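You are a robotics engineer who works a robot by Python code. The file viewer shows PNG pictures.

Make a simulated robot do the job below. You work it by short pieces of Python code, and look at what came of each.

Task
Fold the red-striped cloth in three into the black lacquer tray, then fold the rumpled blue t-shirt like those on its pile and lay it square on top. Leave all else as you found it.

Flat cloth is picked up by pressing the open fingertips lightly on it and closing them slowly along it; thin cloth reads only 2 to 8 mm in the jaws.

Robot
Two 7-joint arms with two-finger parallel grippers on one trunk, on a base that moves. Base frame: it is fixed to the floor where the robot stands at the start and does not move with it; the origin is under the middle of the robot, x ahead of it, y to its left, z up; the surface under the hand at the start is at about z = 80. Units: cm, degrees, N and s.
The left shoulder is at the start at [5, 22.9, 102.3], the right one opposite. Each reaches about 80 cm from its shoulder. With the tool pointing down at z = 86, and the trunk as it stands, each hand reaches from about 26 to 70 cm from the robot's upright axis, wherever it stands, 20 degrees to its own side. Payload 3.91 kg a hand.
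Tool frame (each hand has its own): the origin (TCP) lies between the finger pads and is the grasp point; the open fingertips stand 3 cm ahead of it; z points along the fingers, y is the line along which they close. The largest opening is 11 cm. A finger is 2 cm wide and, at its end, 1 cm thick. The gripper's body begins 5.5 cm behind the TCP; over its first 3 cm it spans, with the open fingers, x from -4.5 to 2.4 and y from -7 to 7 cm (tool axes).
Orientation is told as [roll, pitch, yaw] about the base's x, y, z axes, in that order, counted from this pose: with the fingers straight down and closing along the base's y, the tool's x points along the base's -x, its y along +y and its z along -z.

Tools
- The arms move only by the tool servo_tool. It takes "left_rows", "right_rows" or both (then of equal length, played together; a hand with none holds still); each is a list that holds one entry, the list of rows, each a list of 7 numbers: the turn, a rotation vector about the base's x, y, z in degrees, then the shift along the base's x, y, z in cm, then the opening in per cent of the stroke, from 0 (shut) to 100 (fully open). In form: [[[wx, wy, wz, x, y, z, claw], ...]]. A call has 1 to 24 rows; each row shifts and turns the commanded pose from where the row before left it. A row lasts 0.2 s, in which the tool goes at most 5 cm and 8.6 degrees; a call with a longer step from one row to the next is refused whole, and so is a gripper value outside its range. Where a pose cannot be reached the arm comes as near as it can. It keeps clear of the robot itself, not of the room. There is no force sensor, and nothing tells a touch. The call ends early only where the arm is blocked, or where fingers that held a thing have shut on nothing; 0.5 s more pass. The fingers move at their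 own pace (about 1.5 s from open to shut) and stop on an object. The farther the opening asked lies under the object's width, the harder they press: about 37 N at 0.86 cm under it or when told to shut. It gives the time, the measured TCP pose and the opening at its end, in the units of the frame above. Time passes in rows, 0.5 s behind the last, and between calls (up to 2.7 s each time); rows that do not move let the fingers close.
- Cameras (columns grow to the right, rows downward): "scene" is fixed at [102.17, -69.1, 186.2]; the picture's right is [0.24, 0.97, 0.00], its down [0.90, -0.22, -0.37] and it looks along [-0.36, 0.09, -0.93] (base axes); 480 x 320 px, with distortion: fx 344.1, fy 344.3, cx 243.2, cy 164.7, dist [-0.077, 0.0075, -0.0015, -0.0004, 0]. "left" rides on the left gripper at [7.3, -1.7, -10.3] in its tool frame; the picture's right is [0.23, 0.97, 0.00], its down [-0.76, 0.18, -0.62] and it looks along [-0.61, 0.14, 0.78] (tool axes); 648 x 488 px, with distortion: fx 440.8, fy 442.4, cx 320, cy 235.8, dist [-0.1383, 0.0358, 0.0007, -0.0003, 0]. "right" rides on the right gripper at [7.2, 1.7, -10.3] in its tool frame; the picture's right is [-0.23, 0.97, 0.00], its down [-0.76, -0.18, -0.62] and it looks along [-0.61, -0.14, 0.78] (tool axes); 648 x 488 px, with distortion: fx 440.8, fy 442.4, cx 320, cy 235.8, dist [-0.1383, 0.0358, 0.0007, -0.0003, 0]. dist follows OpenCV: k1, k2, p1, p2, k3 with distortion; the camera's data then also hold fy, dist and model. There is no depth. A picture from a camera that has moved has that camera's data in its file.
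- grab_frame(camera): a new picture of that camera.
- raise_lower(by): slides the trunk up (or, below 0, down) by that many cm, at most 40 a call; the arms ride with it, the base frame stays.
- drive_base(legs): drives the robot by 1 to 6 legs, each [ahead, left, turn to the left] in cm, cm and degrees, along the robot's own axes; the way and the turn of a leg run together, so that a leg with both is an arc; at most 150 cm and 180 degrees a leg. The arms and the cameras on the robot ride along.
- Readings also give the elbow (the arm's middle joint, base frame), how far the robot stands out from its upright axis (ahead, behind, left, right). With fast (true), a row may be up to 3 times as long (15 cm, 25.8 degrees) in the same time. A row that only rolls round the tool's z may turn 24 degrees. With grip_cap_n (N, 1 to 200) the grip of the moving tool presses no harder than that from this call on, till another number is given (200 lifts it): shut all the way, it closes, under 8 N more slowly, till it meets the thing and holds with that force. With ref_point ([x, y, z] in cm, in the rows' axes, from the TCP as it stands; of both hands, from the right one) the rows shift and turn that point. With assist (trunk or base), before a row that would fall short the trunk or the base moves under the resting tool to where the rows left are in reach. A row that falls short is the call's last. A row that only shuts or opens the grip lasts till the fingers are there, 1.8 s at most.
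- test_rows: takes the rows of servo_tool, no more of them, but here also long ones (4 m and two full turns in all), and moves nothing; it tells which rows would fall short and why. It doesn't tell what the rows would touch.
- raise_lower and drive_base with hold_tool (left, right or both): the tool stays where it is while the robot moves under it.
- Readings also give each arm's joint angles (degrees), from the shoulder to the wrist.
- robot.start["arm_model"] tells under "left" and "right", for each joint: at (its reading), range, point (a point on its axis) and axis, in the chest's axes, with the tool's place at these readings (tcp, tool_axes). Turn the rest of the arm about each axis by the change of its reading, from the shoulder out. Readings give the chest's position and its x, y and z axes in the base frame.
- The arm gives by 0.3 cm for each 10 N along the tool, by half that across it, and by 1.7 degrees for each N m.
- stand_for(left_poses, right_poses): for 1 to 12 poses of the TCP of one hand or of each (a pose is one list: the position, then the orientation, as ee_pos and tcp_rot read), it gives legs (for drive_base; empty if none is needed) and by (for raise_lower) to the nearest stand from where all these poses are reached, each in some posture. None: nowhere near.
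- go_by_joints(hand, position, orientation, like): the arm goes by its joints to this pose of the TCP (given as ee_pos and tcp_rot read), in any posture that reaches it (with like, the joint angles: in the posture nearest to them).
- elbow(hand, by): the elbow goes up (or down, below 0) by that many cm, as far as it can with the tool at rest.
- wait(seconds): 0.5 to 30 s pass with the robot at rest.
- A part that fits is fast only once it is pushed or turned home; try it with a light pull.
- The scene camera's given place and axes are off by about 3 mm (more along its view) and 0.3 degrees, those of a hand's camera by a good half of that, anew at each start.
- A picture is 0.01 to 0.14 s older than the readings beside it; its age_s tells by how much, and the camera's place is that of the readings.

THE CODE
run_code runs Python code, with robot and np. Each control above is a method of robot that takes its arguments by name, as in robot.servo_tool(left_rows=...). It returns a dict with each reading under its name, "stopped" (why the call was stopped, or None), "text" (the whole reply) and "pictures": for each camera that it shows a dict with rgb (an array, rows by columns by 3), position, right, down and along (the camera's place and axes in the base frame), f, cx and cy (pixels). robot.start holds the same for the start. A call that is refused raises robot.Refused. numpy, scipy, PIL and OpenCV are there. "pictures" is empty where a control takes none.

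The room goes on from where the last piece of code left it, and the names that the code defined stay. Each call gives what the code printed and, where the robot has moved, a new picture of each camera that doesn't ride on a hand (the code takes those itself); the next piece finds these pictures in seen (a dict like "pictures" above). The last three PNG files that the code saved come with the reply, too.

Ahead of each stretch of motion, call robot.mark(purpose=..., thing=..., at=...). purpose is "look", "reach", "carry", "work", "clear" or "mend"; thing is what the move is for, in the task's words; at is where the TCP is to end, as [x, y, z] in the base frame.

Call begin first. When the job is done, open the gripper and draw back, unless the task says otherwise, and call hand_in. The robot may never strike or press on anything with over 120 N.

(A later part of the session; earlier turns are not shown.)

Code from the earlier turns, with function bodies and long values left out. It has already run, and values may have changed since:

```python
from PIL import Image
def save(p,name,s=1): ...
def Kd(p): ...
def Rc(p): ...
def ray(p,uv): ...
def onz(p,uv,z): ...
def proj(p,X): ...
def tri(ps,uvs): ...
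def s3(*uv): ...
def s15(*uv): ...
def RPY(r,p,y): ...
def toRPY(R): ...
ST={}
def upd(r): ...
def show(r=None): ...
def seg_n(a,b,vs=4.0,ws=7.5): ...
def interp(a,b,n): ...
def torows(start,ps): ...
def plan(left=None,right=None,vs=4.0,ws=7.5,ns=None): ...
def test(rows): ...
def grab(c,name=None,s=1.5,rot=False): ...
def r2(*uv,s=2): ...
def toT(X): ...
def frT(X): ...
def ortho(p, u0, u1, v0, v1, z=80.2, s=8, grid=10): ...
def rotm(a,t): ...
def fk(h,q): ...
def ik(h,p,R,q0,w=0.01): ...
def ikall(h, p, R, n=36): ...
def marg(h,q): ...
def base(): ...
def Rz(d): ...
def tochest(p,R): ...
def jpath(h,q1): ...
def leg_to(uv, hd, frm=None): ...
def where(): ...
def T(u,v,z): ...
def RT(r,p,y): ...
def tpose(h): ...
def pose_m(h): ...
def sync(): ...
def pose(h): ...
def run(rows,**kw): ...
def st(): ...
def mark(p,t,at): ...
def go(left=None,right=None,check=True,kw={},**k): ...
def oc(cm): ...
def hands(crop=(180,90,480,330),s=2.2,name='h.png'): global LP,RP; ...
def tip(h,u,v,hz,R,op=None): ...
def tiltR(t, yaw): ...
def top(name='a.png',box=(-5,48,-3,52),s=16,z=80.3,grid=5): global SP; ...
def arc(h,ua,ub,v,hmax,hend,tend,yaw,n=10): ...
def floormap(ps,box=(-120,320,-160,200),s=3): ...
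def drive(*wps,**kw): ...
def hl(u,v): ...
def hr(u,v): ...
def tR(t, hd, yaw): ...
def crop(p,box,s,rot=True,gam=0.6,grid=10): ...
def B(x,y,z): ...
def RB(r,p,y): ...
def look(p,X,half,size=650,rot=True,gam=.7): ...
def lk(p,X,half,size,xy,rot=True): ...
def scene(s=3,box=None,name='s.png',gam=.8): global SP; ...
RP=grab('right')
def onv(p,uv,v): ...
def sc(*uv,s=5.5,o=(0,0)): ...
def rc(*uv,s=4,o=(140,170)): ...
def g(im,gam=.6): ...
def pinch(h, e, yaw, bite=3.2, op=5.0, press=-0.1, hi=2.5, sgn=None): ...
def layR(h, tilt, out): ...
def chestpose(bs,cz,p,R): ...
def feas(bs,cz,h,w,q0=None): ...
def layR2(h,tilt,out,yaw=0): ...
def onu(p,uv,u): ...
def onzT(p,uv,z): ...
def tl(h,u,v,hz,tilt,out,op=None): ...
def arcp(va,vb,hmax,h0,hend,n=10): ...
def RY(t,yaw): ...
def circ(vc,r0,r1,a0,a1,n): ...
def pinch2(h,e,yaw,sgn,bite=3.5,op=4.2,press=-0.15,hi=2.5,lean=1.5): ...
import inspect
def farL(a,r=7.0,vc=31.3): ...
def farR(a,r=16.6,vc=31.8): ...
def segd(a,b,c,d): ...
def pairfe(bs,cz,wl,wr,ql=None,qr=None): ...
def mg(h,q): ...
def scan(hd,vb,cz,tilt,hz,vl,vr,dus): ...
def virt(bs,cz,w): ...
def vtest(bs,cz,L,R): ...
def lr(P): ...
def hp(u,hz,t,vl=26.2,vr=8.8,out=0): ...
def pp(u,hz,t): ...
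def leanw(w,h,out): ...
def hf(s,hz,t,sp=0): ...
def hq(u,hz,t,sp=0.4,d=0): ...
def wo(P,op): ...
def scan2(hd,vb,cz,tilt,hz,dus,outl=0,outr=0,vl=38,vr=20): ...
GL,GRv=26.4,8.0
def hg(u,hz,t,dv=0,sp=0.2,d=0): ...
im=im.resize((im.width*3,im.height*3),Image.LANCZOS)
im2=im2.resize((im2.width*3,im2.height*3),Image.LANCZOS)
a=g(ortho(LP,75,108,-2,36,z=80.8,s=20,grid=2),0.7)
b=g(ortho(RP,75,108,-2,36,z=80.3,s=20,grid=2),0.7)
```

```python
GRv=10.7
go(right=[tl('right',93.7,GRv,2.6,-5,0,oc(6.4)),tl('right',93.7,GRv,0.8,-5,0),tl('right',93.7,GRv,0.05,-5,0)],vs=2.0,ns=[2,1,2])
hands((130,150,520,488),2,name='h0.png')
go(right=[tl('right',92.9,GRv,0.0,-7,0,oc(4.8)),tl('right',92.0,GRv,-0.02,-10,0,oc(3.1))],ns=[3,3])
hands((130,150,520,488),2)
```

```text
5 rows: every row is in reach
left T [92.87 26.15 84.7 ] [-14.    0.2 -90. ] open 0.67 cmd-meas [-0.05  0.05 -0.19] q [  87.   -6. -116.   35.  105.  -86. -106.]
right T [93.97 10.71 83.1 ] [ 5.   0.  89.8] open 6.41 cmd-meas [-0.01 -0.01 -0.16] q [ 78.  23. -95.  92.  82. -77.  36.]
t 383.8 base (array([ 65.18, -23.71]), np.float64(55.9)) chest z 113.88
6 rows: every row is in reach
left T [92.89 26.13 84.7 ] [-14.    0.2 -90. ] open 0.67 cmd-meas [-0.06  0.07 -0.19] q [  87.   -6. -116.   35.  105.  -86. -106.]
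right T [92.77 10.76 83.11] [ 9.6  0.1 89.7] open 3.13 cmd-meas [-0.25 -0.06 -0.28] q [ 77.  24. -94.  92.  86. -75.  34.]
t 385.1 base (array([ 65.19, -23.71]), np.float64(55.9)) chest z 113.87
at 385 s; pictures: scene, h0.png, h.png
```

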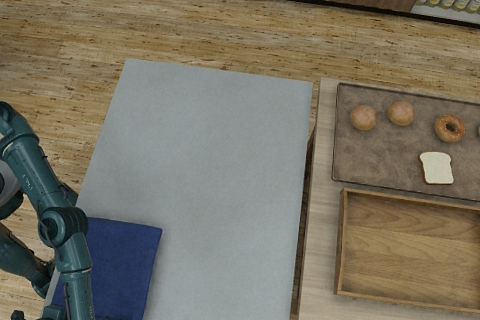

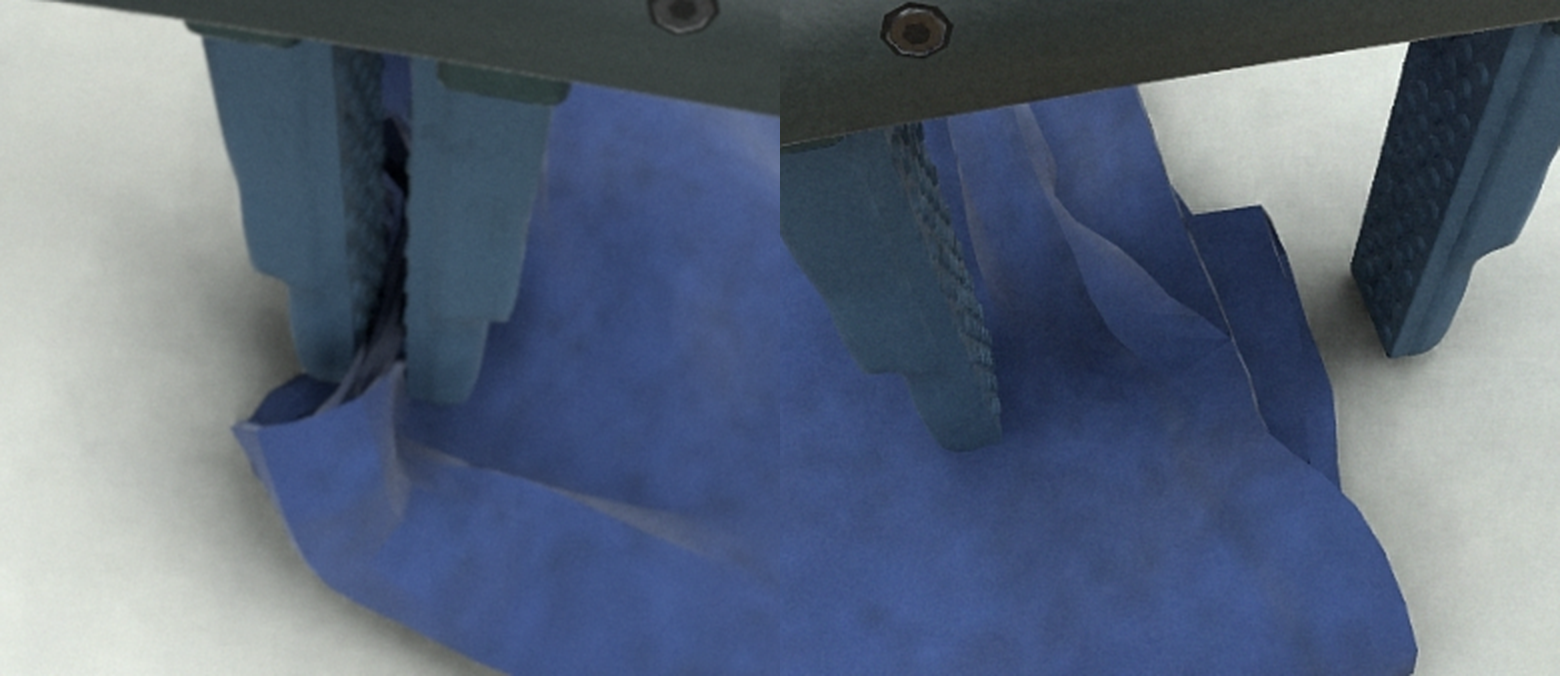

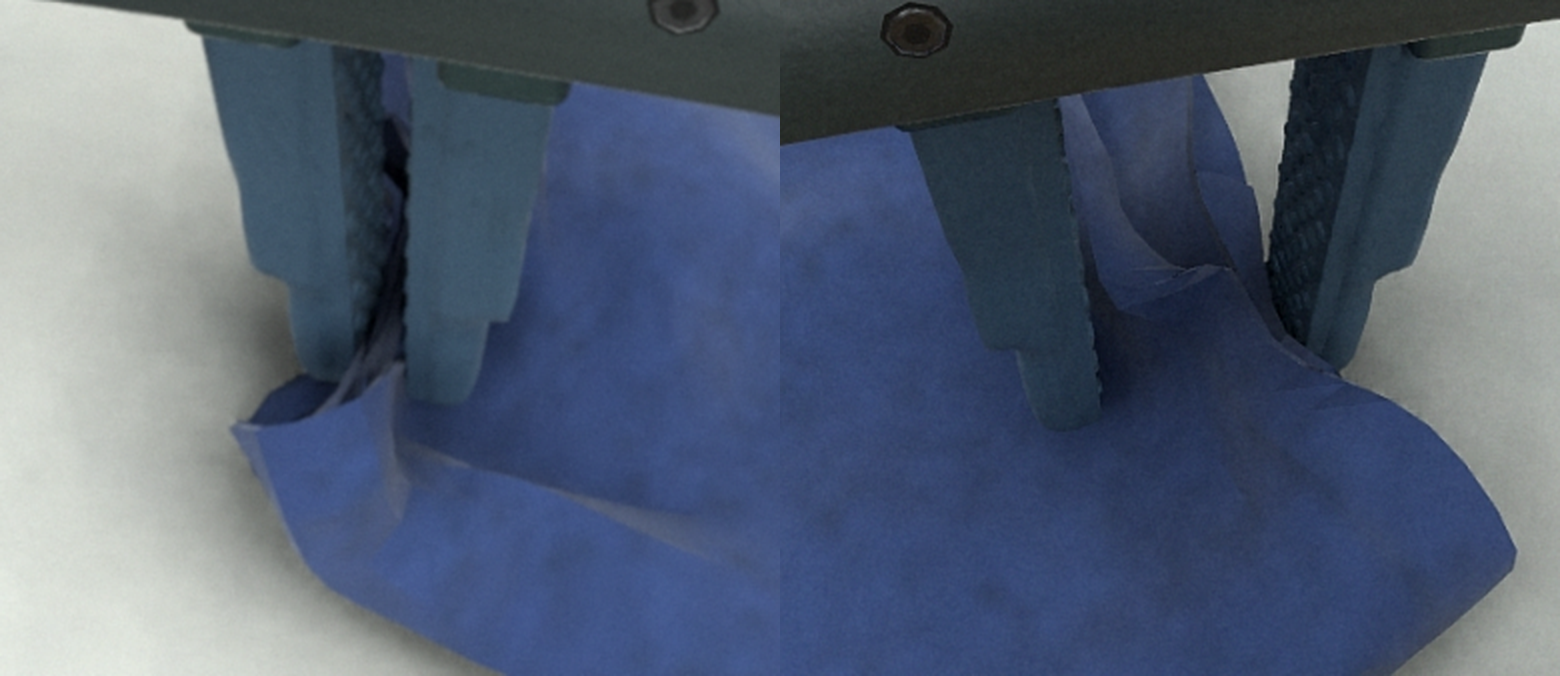

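```python
go(right=[tl('right',90.7,GRv,0.0,-14,0,0)],ns=[5],check=False)
hands((130,150,520,488),2,name='h0.png')
GL=26.2
def hg(u,hz,t,dv=0,sp=0.2,d=0.6): return tl('left',u+d,GL+dv+sp,hz,t,0),tl('right',u-d,GRv+dv-sp,hz,t,0)
L,R_=lr([hg(91.3,2.5,-15,sp=0),hg(90,7,-15,sp=0.1)])
go(left=L,right=R_,vs=2.0)
hands(None,1.1)
```

```text
left T [92.88 26.14 84.7 ] [-14.    0.2 -90. ] open 0.67 cmd-meas [-0.05  0.06 -0.19] q [  87.   -6. -116.   35.  105.  -86. -106.]
right T [91.58 10.78 83.19] [13.9 -0.3 89.9] open 0.81 cmd-meas [-0.15 -0.08 -0.38] q [ 75.  24. -93.  92.  88. -74.  32.]
t 386.6 base (array([ 65.19, -23.71]), np.float64(55.9)) chest z 113.87
5 rows: every row is in reach
left T [91.38 26.33 90.57] [-15.    0.1 -90.1] open 0.64 cmd-meas [-0.   -0.03 -0.07] q [  95.   -1. -116.   46.  108.  -90. -102.]
right T [90.2  10.62 89.86] [15.1 -0.1 89.9] open 0.75 cmd-meas [-0.02 -0.02 -0.06] q [ 80.  24. -88.  96.  93. -80.  37.]
t 387.9 base (array([ 65.18, -23.71]), np.float64(55.9)) chest z 113.78
at 388 s; pictures: scene, h0.png, h.png
```

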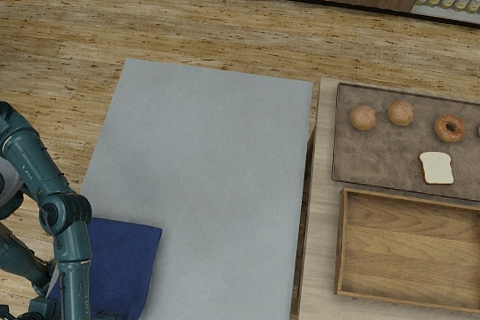

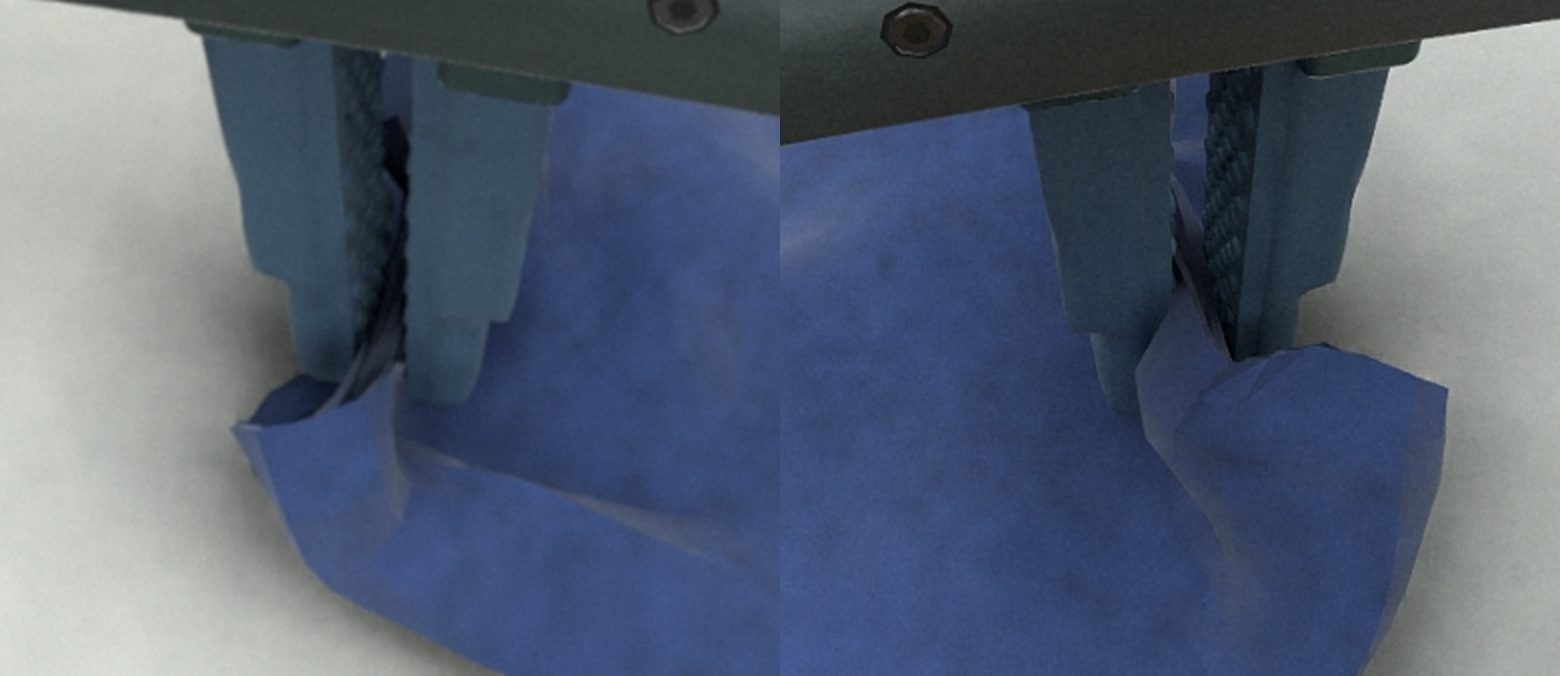

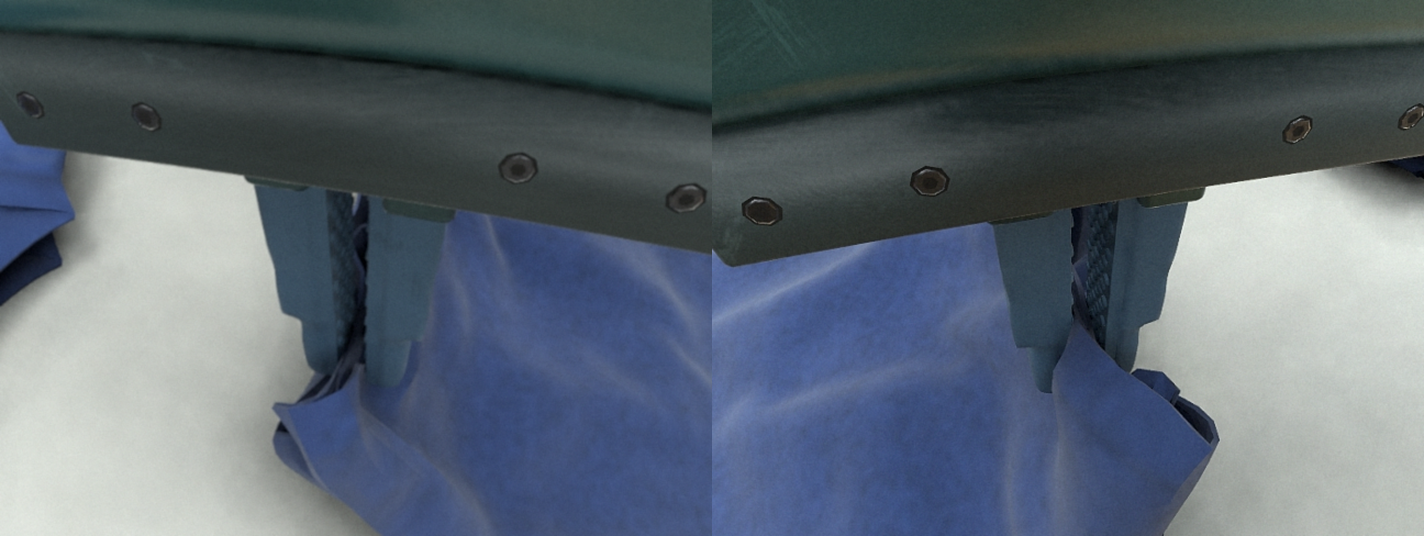

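```python
def pq(u,hz,t,dv=11.3,sp=0.2): return tl('left',u+0.0,GL+dv+sp,hz,t,0),tl('right',u+0.0,GRv+dv-sp,hz,t,0)
PA=[pq(134,30,0),pq(138,37.5,0),pq(138,33.5,2),pq(135,31,6),pq(128,25.5,12)]
PB=[pq(122,20,12),pq(128,25.5,12),pq(121,19,14),pq(114,12,15),pq(109.5,7.5,15),pq(105,7,4),pq(104,16,0)]
for cz in (114,120):
    for bs in ((124,-22.5,66),(125,-22.5,68),(126,-22,70)): vtest(bs,cz,*lr(PA))
    for bs in ((103,-22.5,62),(104,-22.5,64),(105,-22,66)): vtest(bs,cz,*lr(PB))
```

```text
(124, -22.5, 66) 114 5 left hand would fall short: row 2 (row 2: the arm is stretched; short by 2.0 cm and 0.0 degrees; another posture of the arm reaches the last pose; with assist the robot looks for a place from which the rows are in reach)
(125, -22.5, 68) 114 5 left hand would fall short: row 2 (row 2: the arm is stretched; short by 2.5 cm and 0.0 degrees; another posture of the arm reaches the last pose; with assist the robot looks for a place from which the rows are in reach)
(126, -22, 70) 114 5 left hand would fall short: row 2 (row 2: the arm is stretched; short by 2.2 cm and 0.0 degrees; another posture of the arm reaches the last pose; with assist the robot looks for a place from which the rows are in reach)
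(103, -22.5, 62) 114 7 every row is in reach
(104, -22.5, 64) 114 7 every row is in reach
(105, -22, 66) 114 7 every row is in reach
(124, -22.5, 66) 120 5 every row is in reach
(125, -22.5, 68) 120 5 every row is in reach
(126, -22, 70) 120 5 every row is in reach
(103, -22.5, 62) 120 7 right hand would fall short: row 6 (row 6: joint 2 at its end (1 is at the shoulder); short by 1.9 cm and 5.0 degrees; the last pose is in reach with the trunk moved by 10.0 cm; with assist the robot looks for a place from which the rows are in reach)
(104, -22.5, 64) 120 7 every row is in reach
(105, -22, 66) 120 7 every row is in reach
at 388 s; pictures: scene
```

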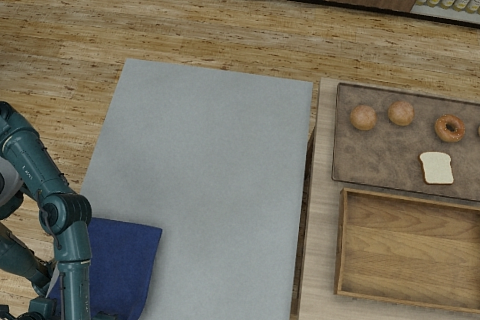

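```python
mark('carry','folded blue t-shirt to its pile',pq(109.5,7.5,15)[1][0])
upd(robot.raise_lower(by=6.2)); sync()
SA=(125,-22.5,66)
cw=[virt(SA,ST['chest position'][2],w) for w in pq(136,37.5,0)]
print([np.round(toT(w[0]),1) for w in cw])
L,R_=lr([hg(85.5,19,-13,d=.5),hg(81,26,-9,dv=2,d=.5),hg(81,32,-4,dv=5,d=.8)])
go(left=L+[cw[0]],right=R_+[cw[1]],vs=[2.8,2.8,2.4,1.8])
hands(None,1.1)
scene(3,(0,150,240,320),'s.png',0.7)
```

```text
[array([ 86.5,  34.1, 121.1]), array([ 83.7,  18.4, 120.4])]
15 rows: every row is in reach
left T [ 86.49  34.04 121.05] [  0.    0.1 -99.9] open 0.64 cmd-meas [-0.03  0.03  0.04] q [ 115.   11. -103.   41.  112. -103. -126.]
right T [ 83.64  18.44 120.46] [-0.  -0.1 79.7] open 0.72 cmd-meas [ 0.03 -0.02 -0.07] q [ 112.   -4.  -84.   63.  108. -103.   47.]
t 393.1 base (array([ 65.18, -23.71]), np.float64(55.9)) chest z 120.12
at 394 s; pictures: scene, h.png, s.png
```

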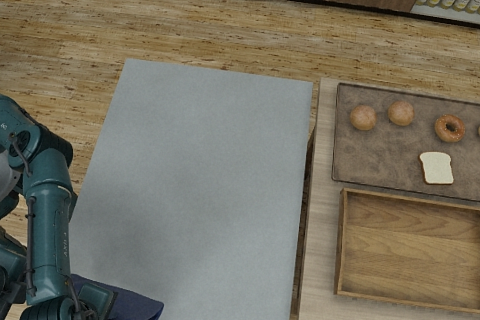

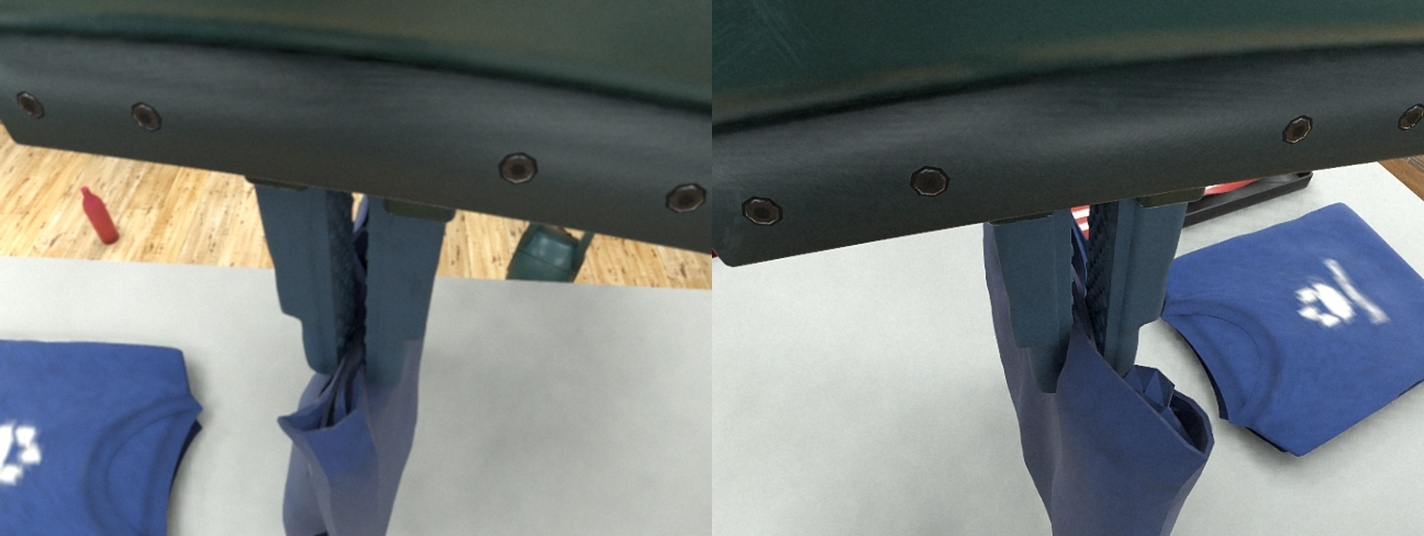

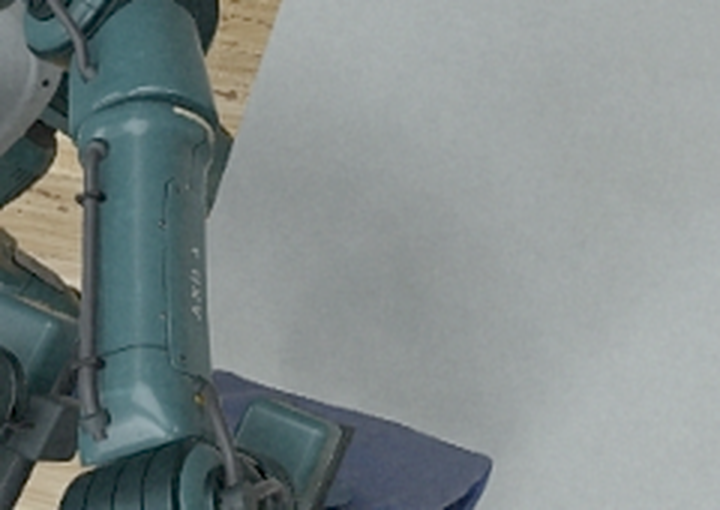

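```python
a=g(ortho(LP,98,146,8,50,z=84.6,s=15,grid=5),0.8); b=g(ortho(RP,98,146,8,50,z=84.1,s=15,grid=5),0.8)
Image.fromarray(np.hstack([a,b])).save('a.png')
SP=grab('scene'); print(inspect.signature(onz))
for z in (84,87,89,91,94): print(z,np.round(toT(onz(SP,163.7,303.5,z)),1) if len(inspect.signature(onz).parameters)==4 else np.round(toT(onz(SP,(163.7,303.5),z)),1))
LP0,RP0=LP,RP
```

```text
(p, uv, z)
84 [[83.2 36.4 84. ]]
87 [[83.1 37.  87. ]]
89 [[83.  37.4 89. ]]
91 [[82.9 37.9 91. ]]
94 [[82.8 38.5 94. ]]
at 395 s; pictures: a.png
```

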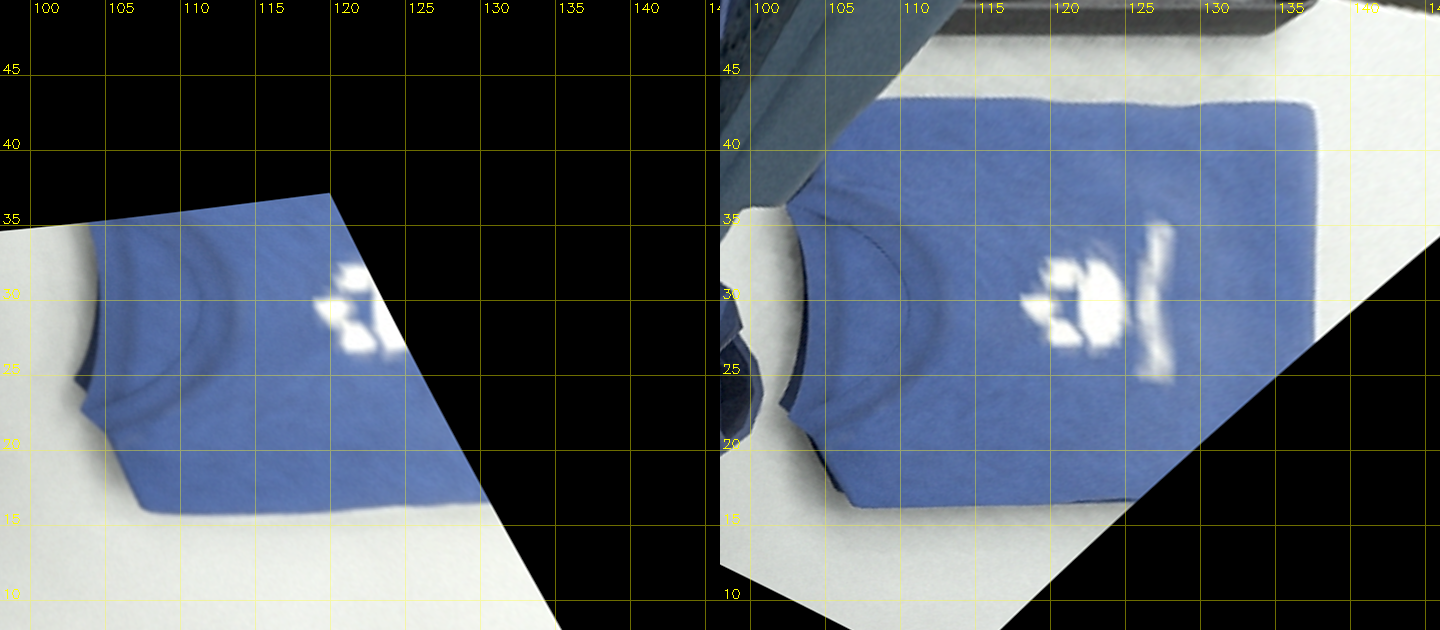

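```python
def rel(px,z,bs):
    p=toT(onz(SP,px,z))[0][:2]-np.array(bs[:2]); a=np.radians(bs[2]); return np.round([p@[np.cos(a),np.sin(a)],p@[-np.sin(a),np.cos(a)]],1)
b1=(58.1,-29.7,102.2); b2=(32.07,-23.86,57.7)
for z in (5,12,20): print('ankles',z,rel((80,178),z,b1),rel((62,243),z,b1),rel((70,203),z,b2))
for z in (35,45,55): print('knees',z,rel((35,175),z,b1),rel((30,238),z,b1),rel((36,168),z,b2),rel((78,118),z,b2))
im=Image.fromarray(g(LP['rgb'],0.7)).rotate(180).crop((400,170,620,300)); im.resize((im.width*4,im.height*4),Image.LANCZOS).save('h.png')
scene(5,(0,160,120,320),'s.png',0.6)
```

```text
ankles 5 [-7.5 30.8] [-13.3  -5.8] [-10.6 -21.6]
ankles 12 [-4.  28.1] [-9.6 -7. ] [ -6.6 -20.6]
ankles 20 [-0.1 25. ] [-5.4 -8.5] [ -1.9 -19.4]
knees 35 [-15.4  21.9] [-12.9  -8.5] [-20.  -17.8] [-26.   13.5]
knees 45 [-9.  17.9] [ -6.6 -10.5] [-12.4 -16.3] [-18.   12.9]
knees 55 [-2.6 13.9] [ -0.4 -12.5] [ -4.9 -14.9] [-10.1  12.3]
at 395 s; pictures: h.png, s.png
```

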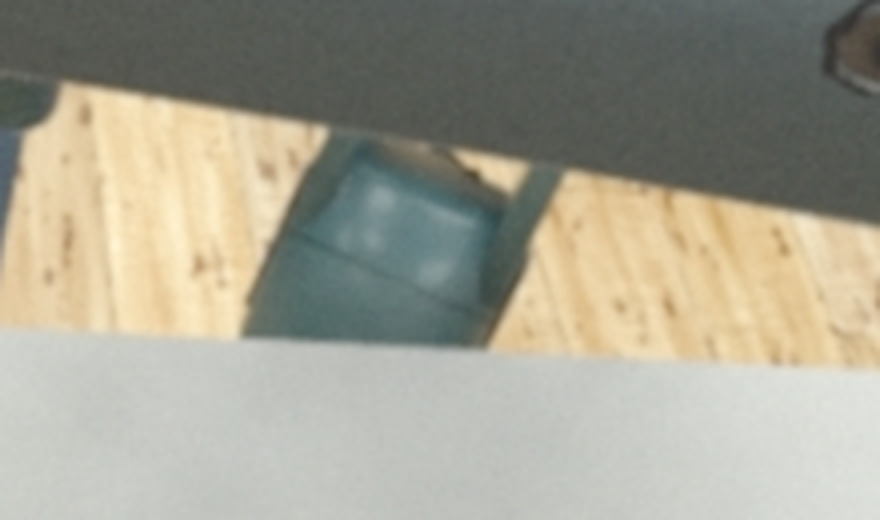

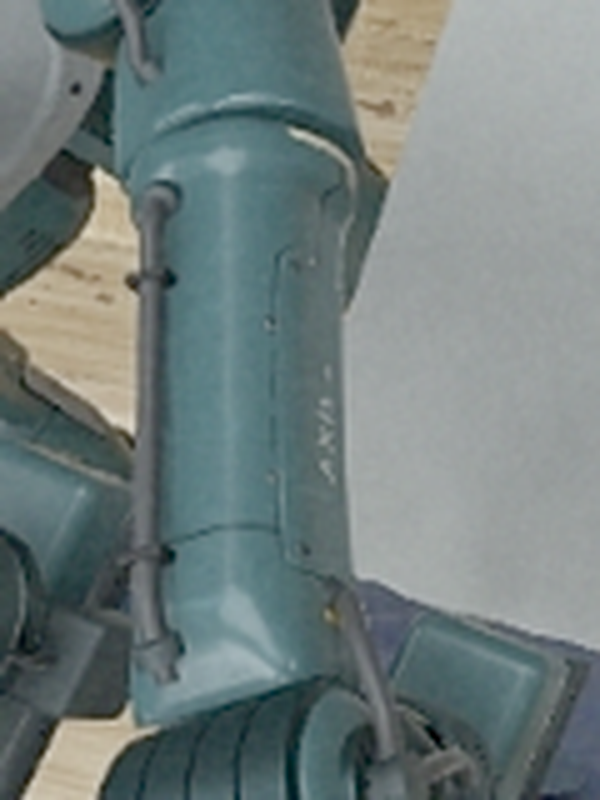

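```python
drive((126.5,-22.5,66)); st()
hands(None,1.1)
a=g(ortho(LP,98,150,8,50,z=84.6,s=14,grid=5),0.8); b=g(ortho(RP,98,150,8,50,z=84.1,s=14,grid=5),0.8)
Image.fromarray(np.hstack([a,b])).save('a.png')
```

```text
[[30.9, -53.1, 10.1]] stopped None dt 7.2 (array([126.62, -22.43]), np.float64(65.8))
left T [137.48  37.86 121.1 ] [  0.    0.1 -89.9] open 0.64 cmd-meas [0. 0. 0.] q [ 115.   11. -103.   41.  112. -103. -126.]
right T [137.39  21.98 120.46] [ 0.  -0.1 89.9] open 0.72 cmd-meas [0. 0. 0.] q [ 112.   -4.  -84.   63.  108. -103.   46.]
t 400.3 base (array([126.62, -22.43]), np.float64(65.8)) chest z 120.13
at 400 s; pictures: scene, h.png, a.png
```

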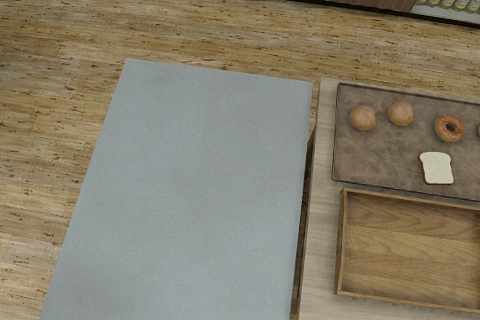

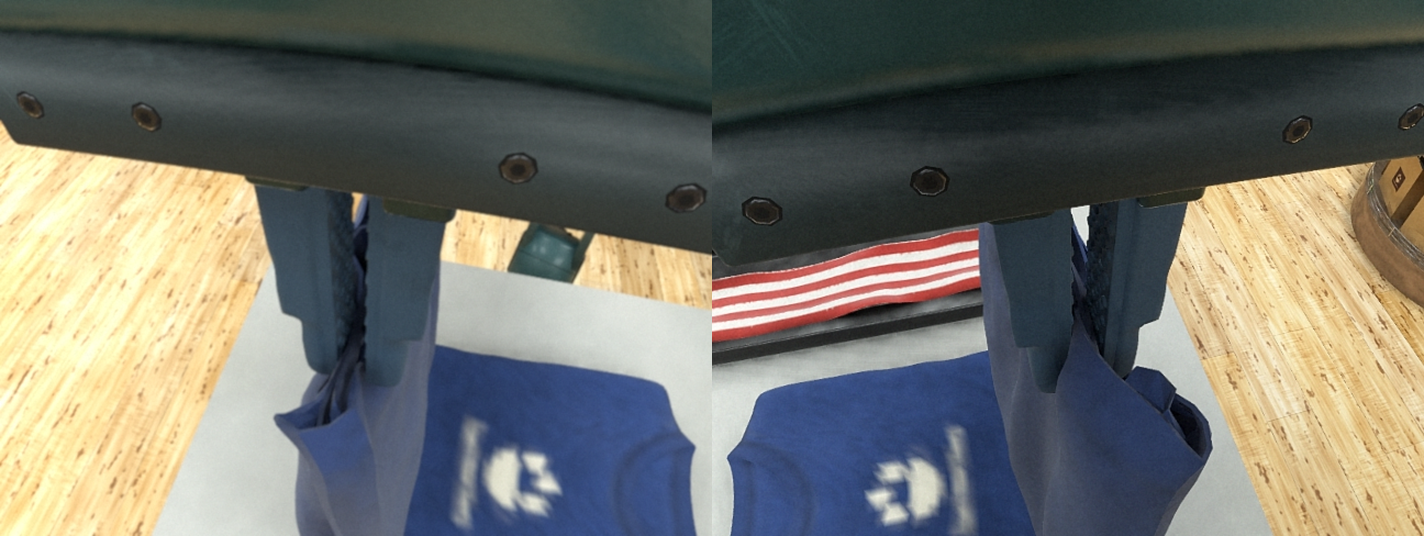

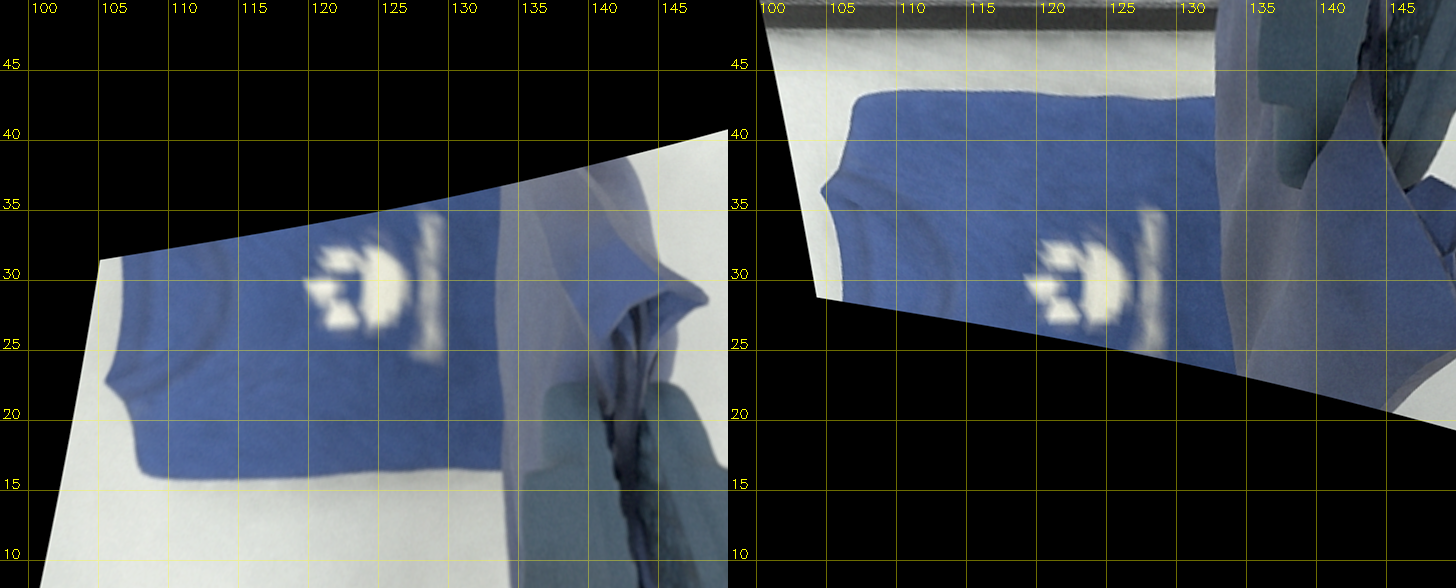

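```python
def pq(u,hz,t,dv=12.05,sp=0.2,d=-0.5): return tl('left',u+d,GL+dv+sp,hz,t,0),tl('right',u-d,GRv+dv-sp,hz,t,0)
# the right hand gripped 1.3 cm nearer the fold, so it hangs lower at first and ends nearer the fold
def pz(u,hz,t,a):
    c,s=np.cos(np.radians(a)),np.sin(np.radians(a))
    return tl('left',u-0.6*s,GL+12.05+0.2,hz+0.6*c,t,0),tl('right',u+0.6*s,GRv+12.05-0.2,hz-0.6*c,t,0)
PA=[pz(140.7,35.5,4,0),pz(140.5,33.0,5,0),pz(137.8,31.8,7,5),pz(134,29.7,9,12),pz(128.5,25.8,12,25)]
L,R_=lr(PA)
go(left=L,right=R_,vs=[1.5,1.2,1.3,1.6,2.0])
hands(None,1.1)
a=g(ortho(LP,98,150,8,50,z=84.2,s=14,grid=5),0.8); b=g(ortho(RP,98,150,8,50,z=83.6,s=14,grid=5),0.8)
Image.fromarray(np.hstack([a,b])).save('a.png')
```

```text
16 rows: every row is in reach
left T [127.67  38.5  109.88] [ 12.1  -0.1 -90. ] open 0.64 cmd-meas [-0.05 -0.05 -0.  ] q [ 107.   42. -103.   77.  109.  -82. -123.]
right T [128.24  22.56 108.09] [-11.8  -0.1  89.8] open 0.72 cmd-meas [-0.11 -0.01  0.  ] q [104. -23. -94.  55.  99. -99.  54.]
t 404.8 base (array([126.65, -22.43]), np.float64(65.8)) chest z 120.19
at 405 s; pictures: scene, h.png, a.png
```

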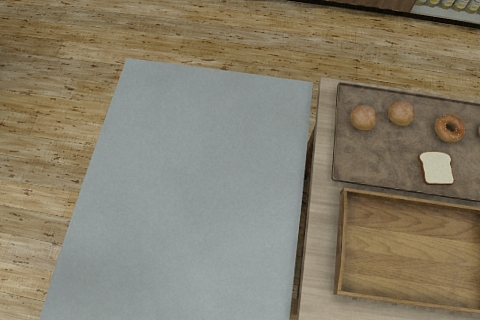

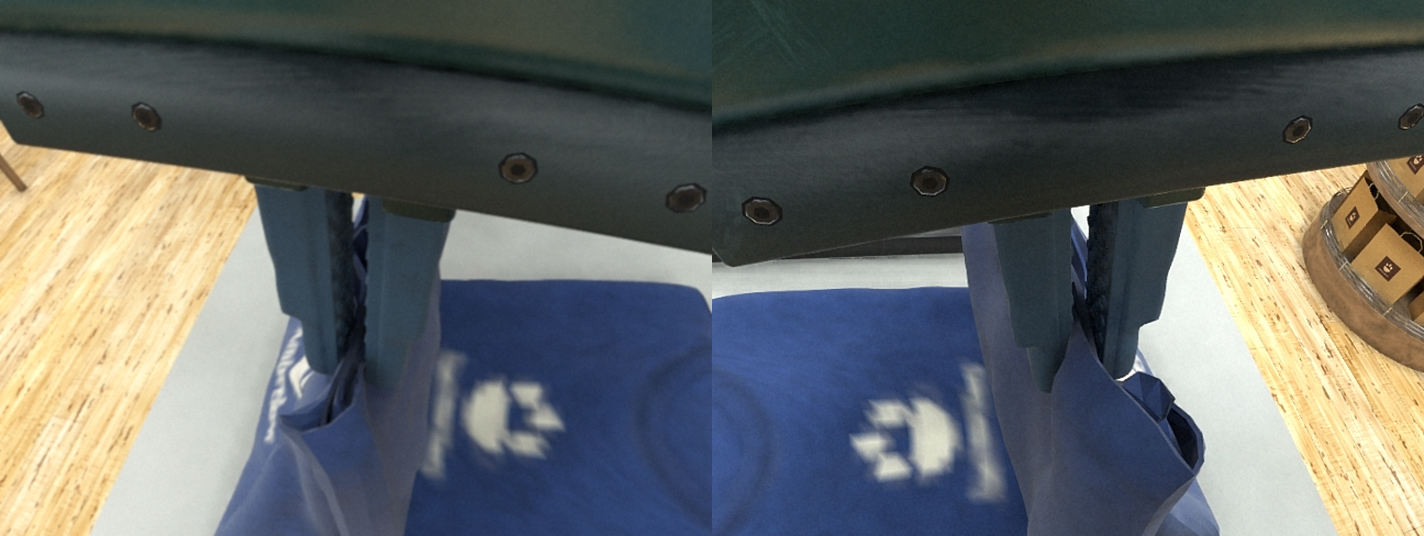

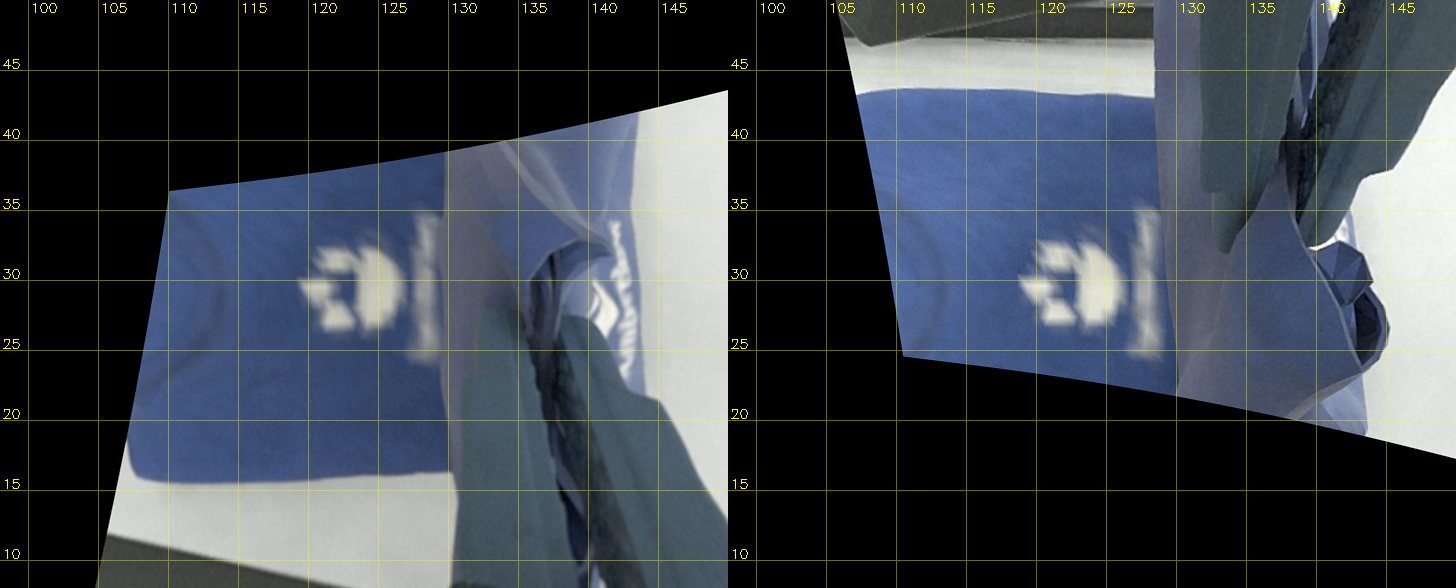

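```python
PB=[pz(122,20,12,40),pz(128.5,25.8,12,25),pz(121,20,14,45),pz(114,13.5,15,65),pz(109.5,7.5,15,85),pz(105,7,4,90),pz(104,16,0,90)]
for bs in ((103.5,-22.5,64),(104.5,-22.5,64),(104,-22,65)): vtest(bs,120.1,*lr(PB))
```

```text
(103.5, -22.5, 64) 120.1 7 every row is in reach
(104.5, -22.5, 64) 120.1 7 right hand would fall short: row 6 (row 6: joint 2 at its end (1 is at the shoulder); short by 2.2 cm and 6.0 degrees; another posture of the arm reaches the last pose; with assist the robot looks for a place from which the rows are in reach)
(104, -22, 65) 120.1 7 every row is in reach
at 405 s; pictures: scene
```

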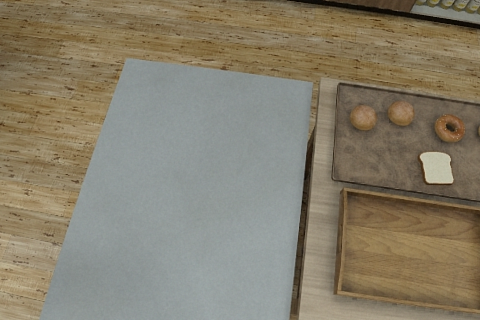

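```python
drive((103.3,-22.3,64.5),hold_tool='both'); st()
L,R_=lr([pz(121,21,13,42),pz(115.5,15.5,15,60)])
go(left=L,right=R_,vs=2.0)
hands(None,1.1)
a=g(ortho(LP,98,150,8,50,z=84.2,s=14,grid=5),0.8); b=g(ortho(RP,98,150,8,50,z=83.6,s=14,grid=5),0.8)
Image.fromarray(np.hstack([a,b])).save('a.png')
```

```text
[[-9.7, 21.2, -1.3]] stopped None dt 5.9 (array([102.94, -21.88]), np.float64(64.9))
left T [127.63  38.46 109.88] [ 11.9   0.1 -89.8] open 0.64 cmd-meas [0. 0. 0.] q [  99.  -10.  -98.   10.  109.  -88. -134.]
right T [128.24  22.64 108.08] [-12.2  -0.2  90. ] open 0.72 cmd-meas [0. 0. 0.] q [102.  10. -96.  76.  93. -97.  40.]
t 410.7 base (array([102.94, -21.88]), np.float64(64.9)) chest z 120.13
10 rows: every row is in reach
left T [114.19  38.38  99.37] [ 15.    0.2 -90.1] open 0.64 cmd-meas [ 0.01  0.07 -0.07] q [  94.   31. -102.   70.  104.  -69. -119.]
right T [115.23  22.49  97.95] [-14.8   0.1  90. ] open 0.72 cmd-meas [0.02 0.06 0.05] q [  92.   -9. -101.   69.   87.  -92.   53.]
t 413.6 base (array([102.94, -21.88]), np.float64(64.9)) chest z 120.15
at 414 s; pictures: scene, h.png, a.png
```

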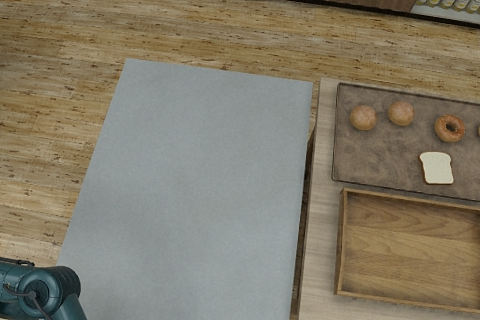

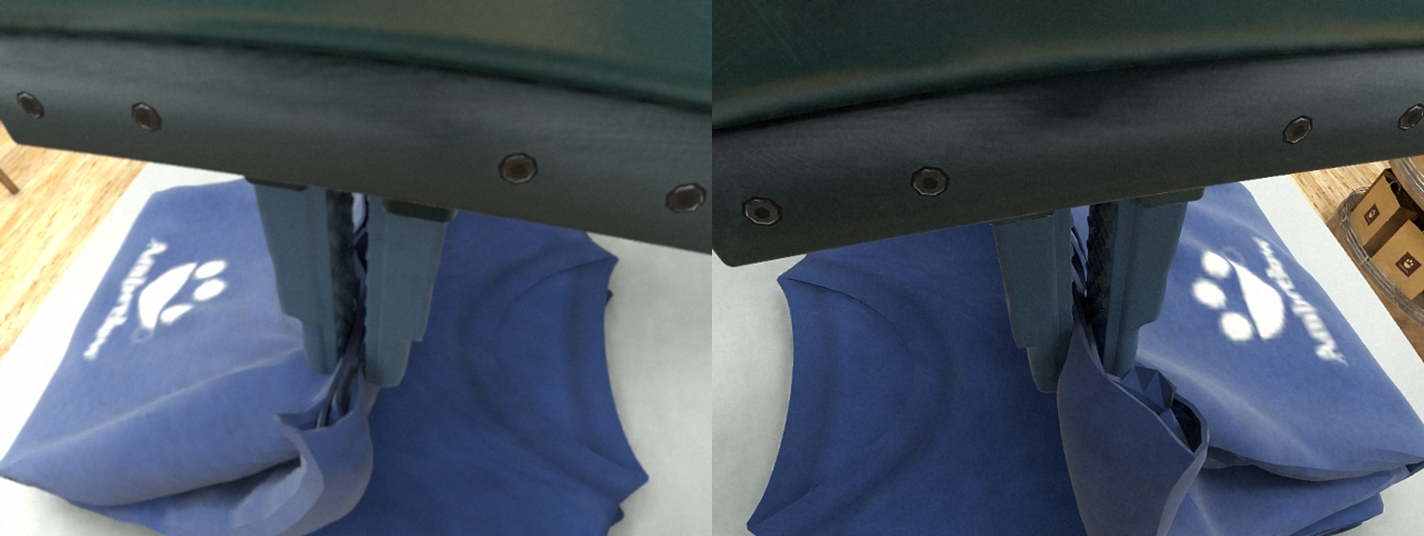

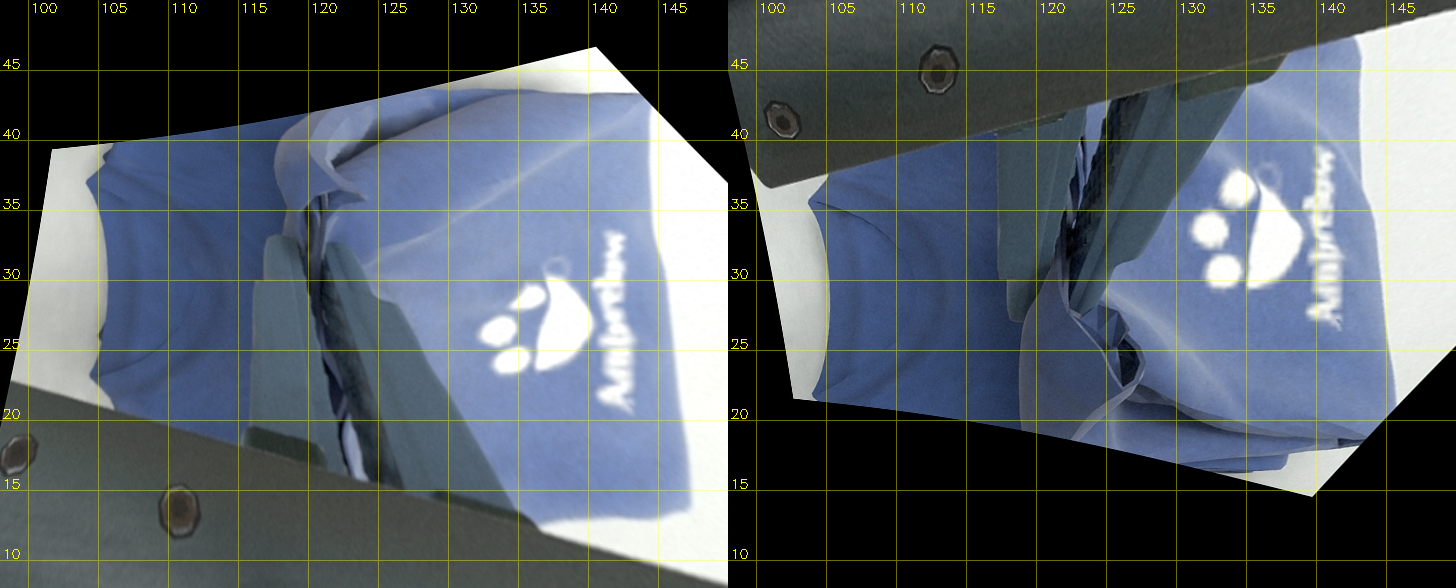

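```python
def pw(ul,ur,hz,t,op=None,vl=38.45,vr=22.55): return tl('left',ul,vl,hz,t,0,op),tl('right',ur,vr,hz,t,0,op)
L,R_=lr([pw(112.2,113.0,12.3,16),pw(110.4,111.0,9.3,17)])
go(left=L,right=R_,vs=1.5)
hands(None,1.1)
a=g(ortho(LP,98,150,8,50,z=87.2,s=14,grid=5),0.8); b=g(ortho(RP,98,150,8,50,z=86.6,s=14,grid=5),0.8)
Image.fromarray(np.hstack([a,b])).save('a.png')
```

```text
7 rows: every row is in reach
left T [109.49  38.42  92.82] [ 16.9   0.3 -90.1] open 0.64 cmd-meas [ 0.03  0.03 -0.05] q [  87.   39. -102.   75.  100.  -61. -122.]
right T [110.1   22.51  92.11] [-16.9  -0.1  90. ] open 0.72 cmd-meas [ 0.02  0.04 -0.04] q [  86.  -20. -106.   59.   84.  -89.   55.]
t 416.3 base (array([102.94, -21.88]), np.float64(64.9)) chest z 120.1
at 416 s; pictures: scene, h.png, a.png
```

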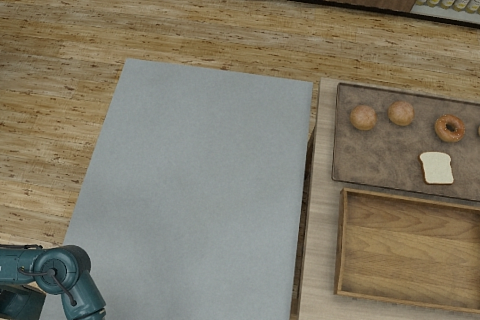

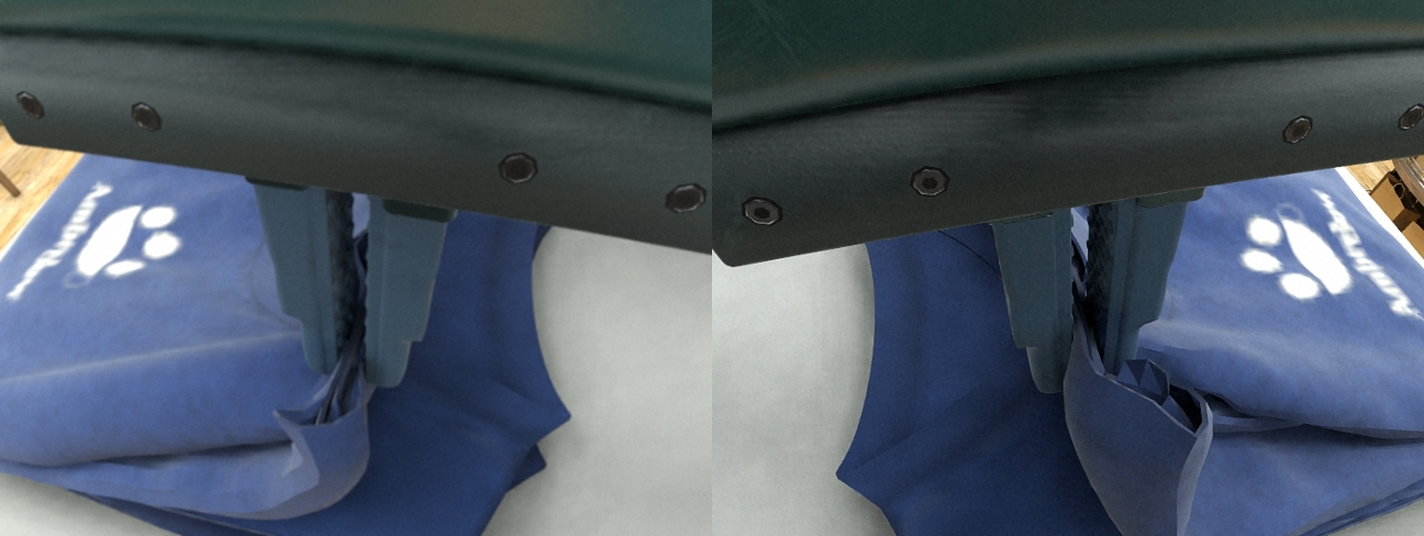

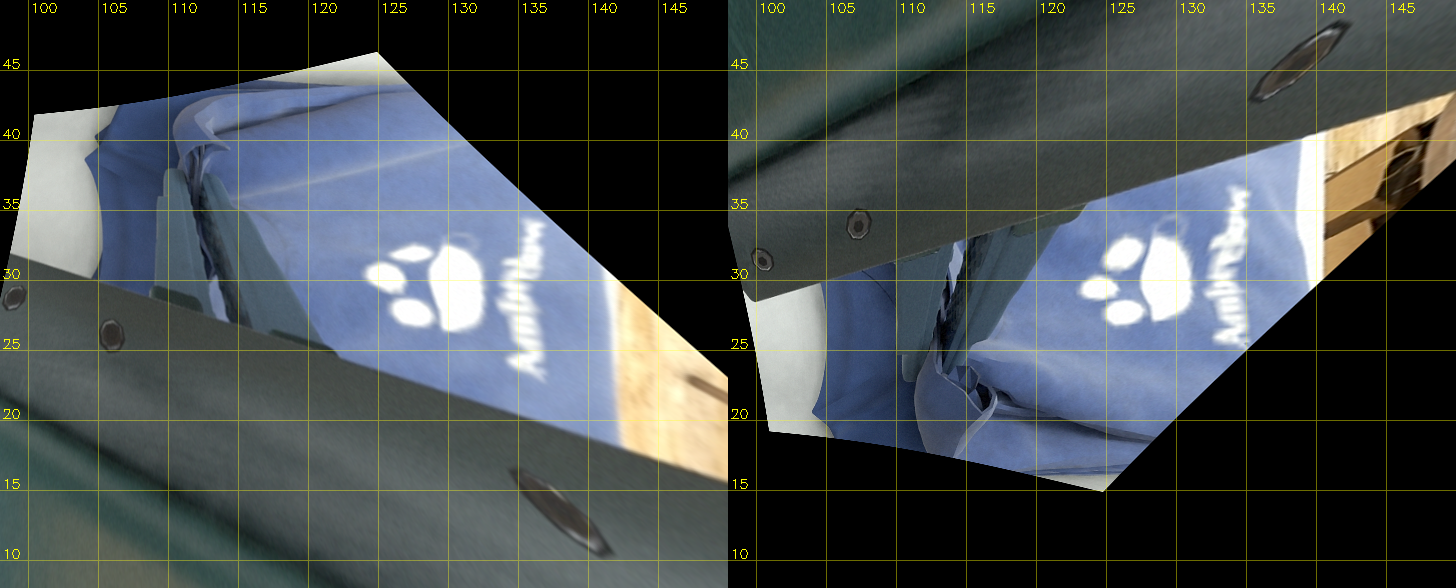

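```python
im=Image.fromarray(g(RP['rgb'],0.65)).rotate(180).crop((300,220,648,488)); im.resize((im.width*4,im.height*4),Image.LANCZOS).save('r.png')
im2=Image.fromarray(g(LP['rgb'],0.65)).rotate(180).crop((20,220,368,488)); im2.resize((im2.width*4,im2.height*4),Image.LANCZOS).save('l.png')
```

```text
at 416 s; pictures: r.png, l.png
```

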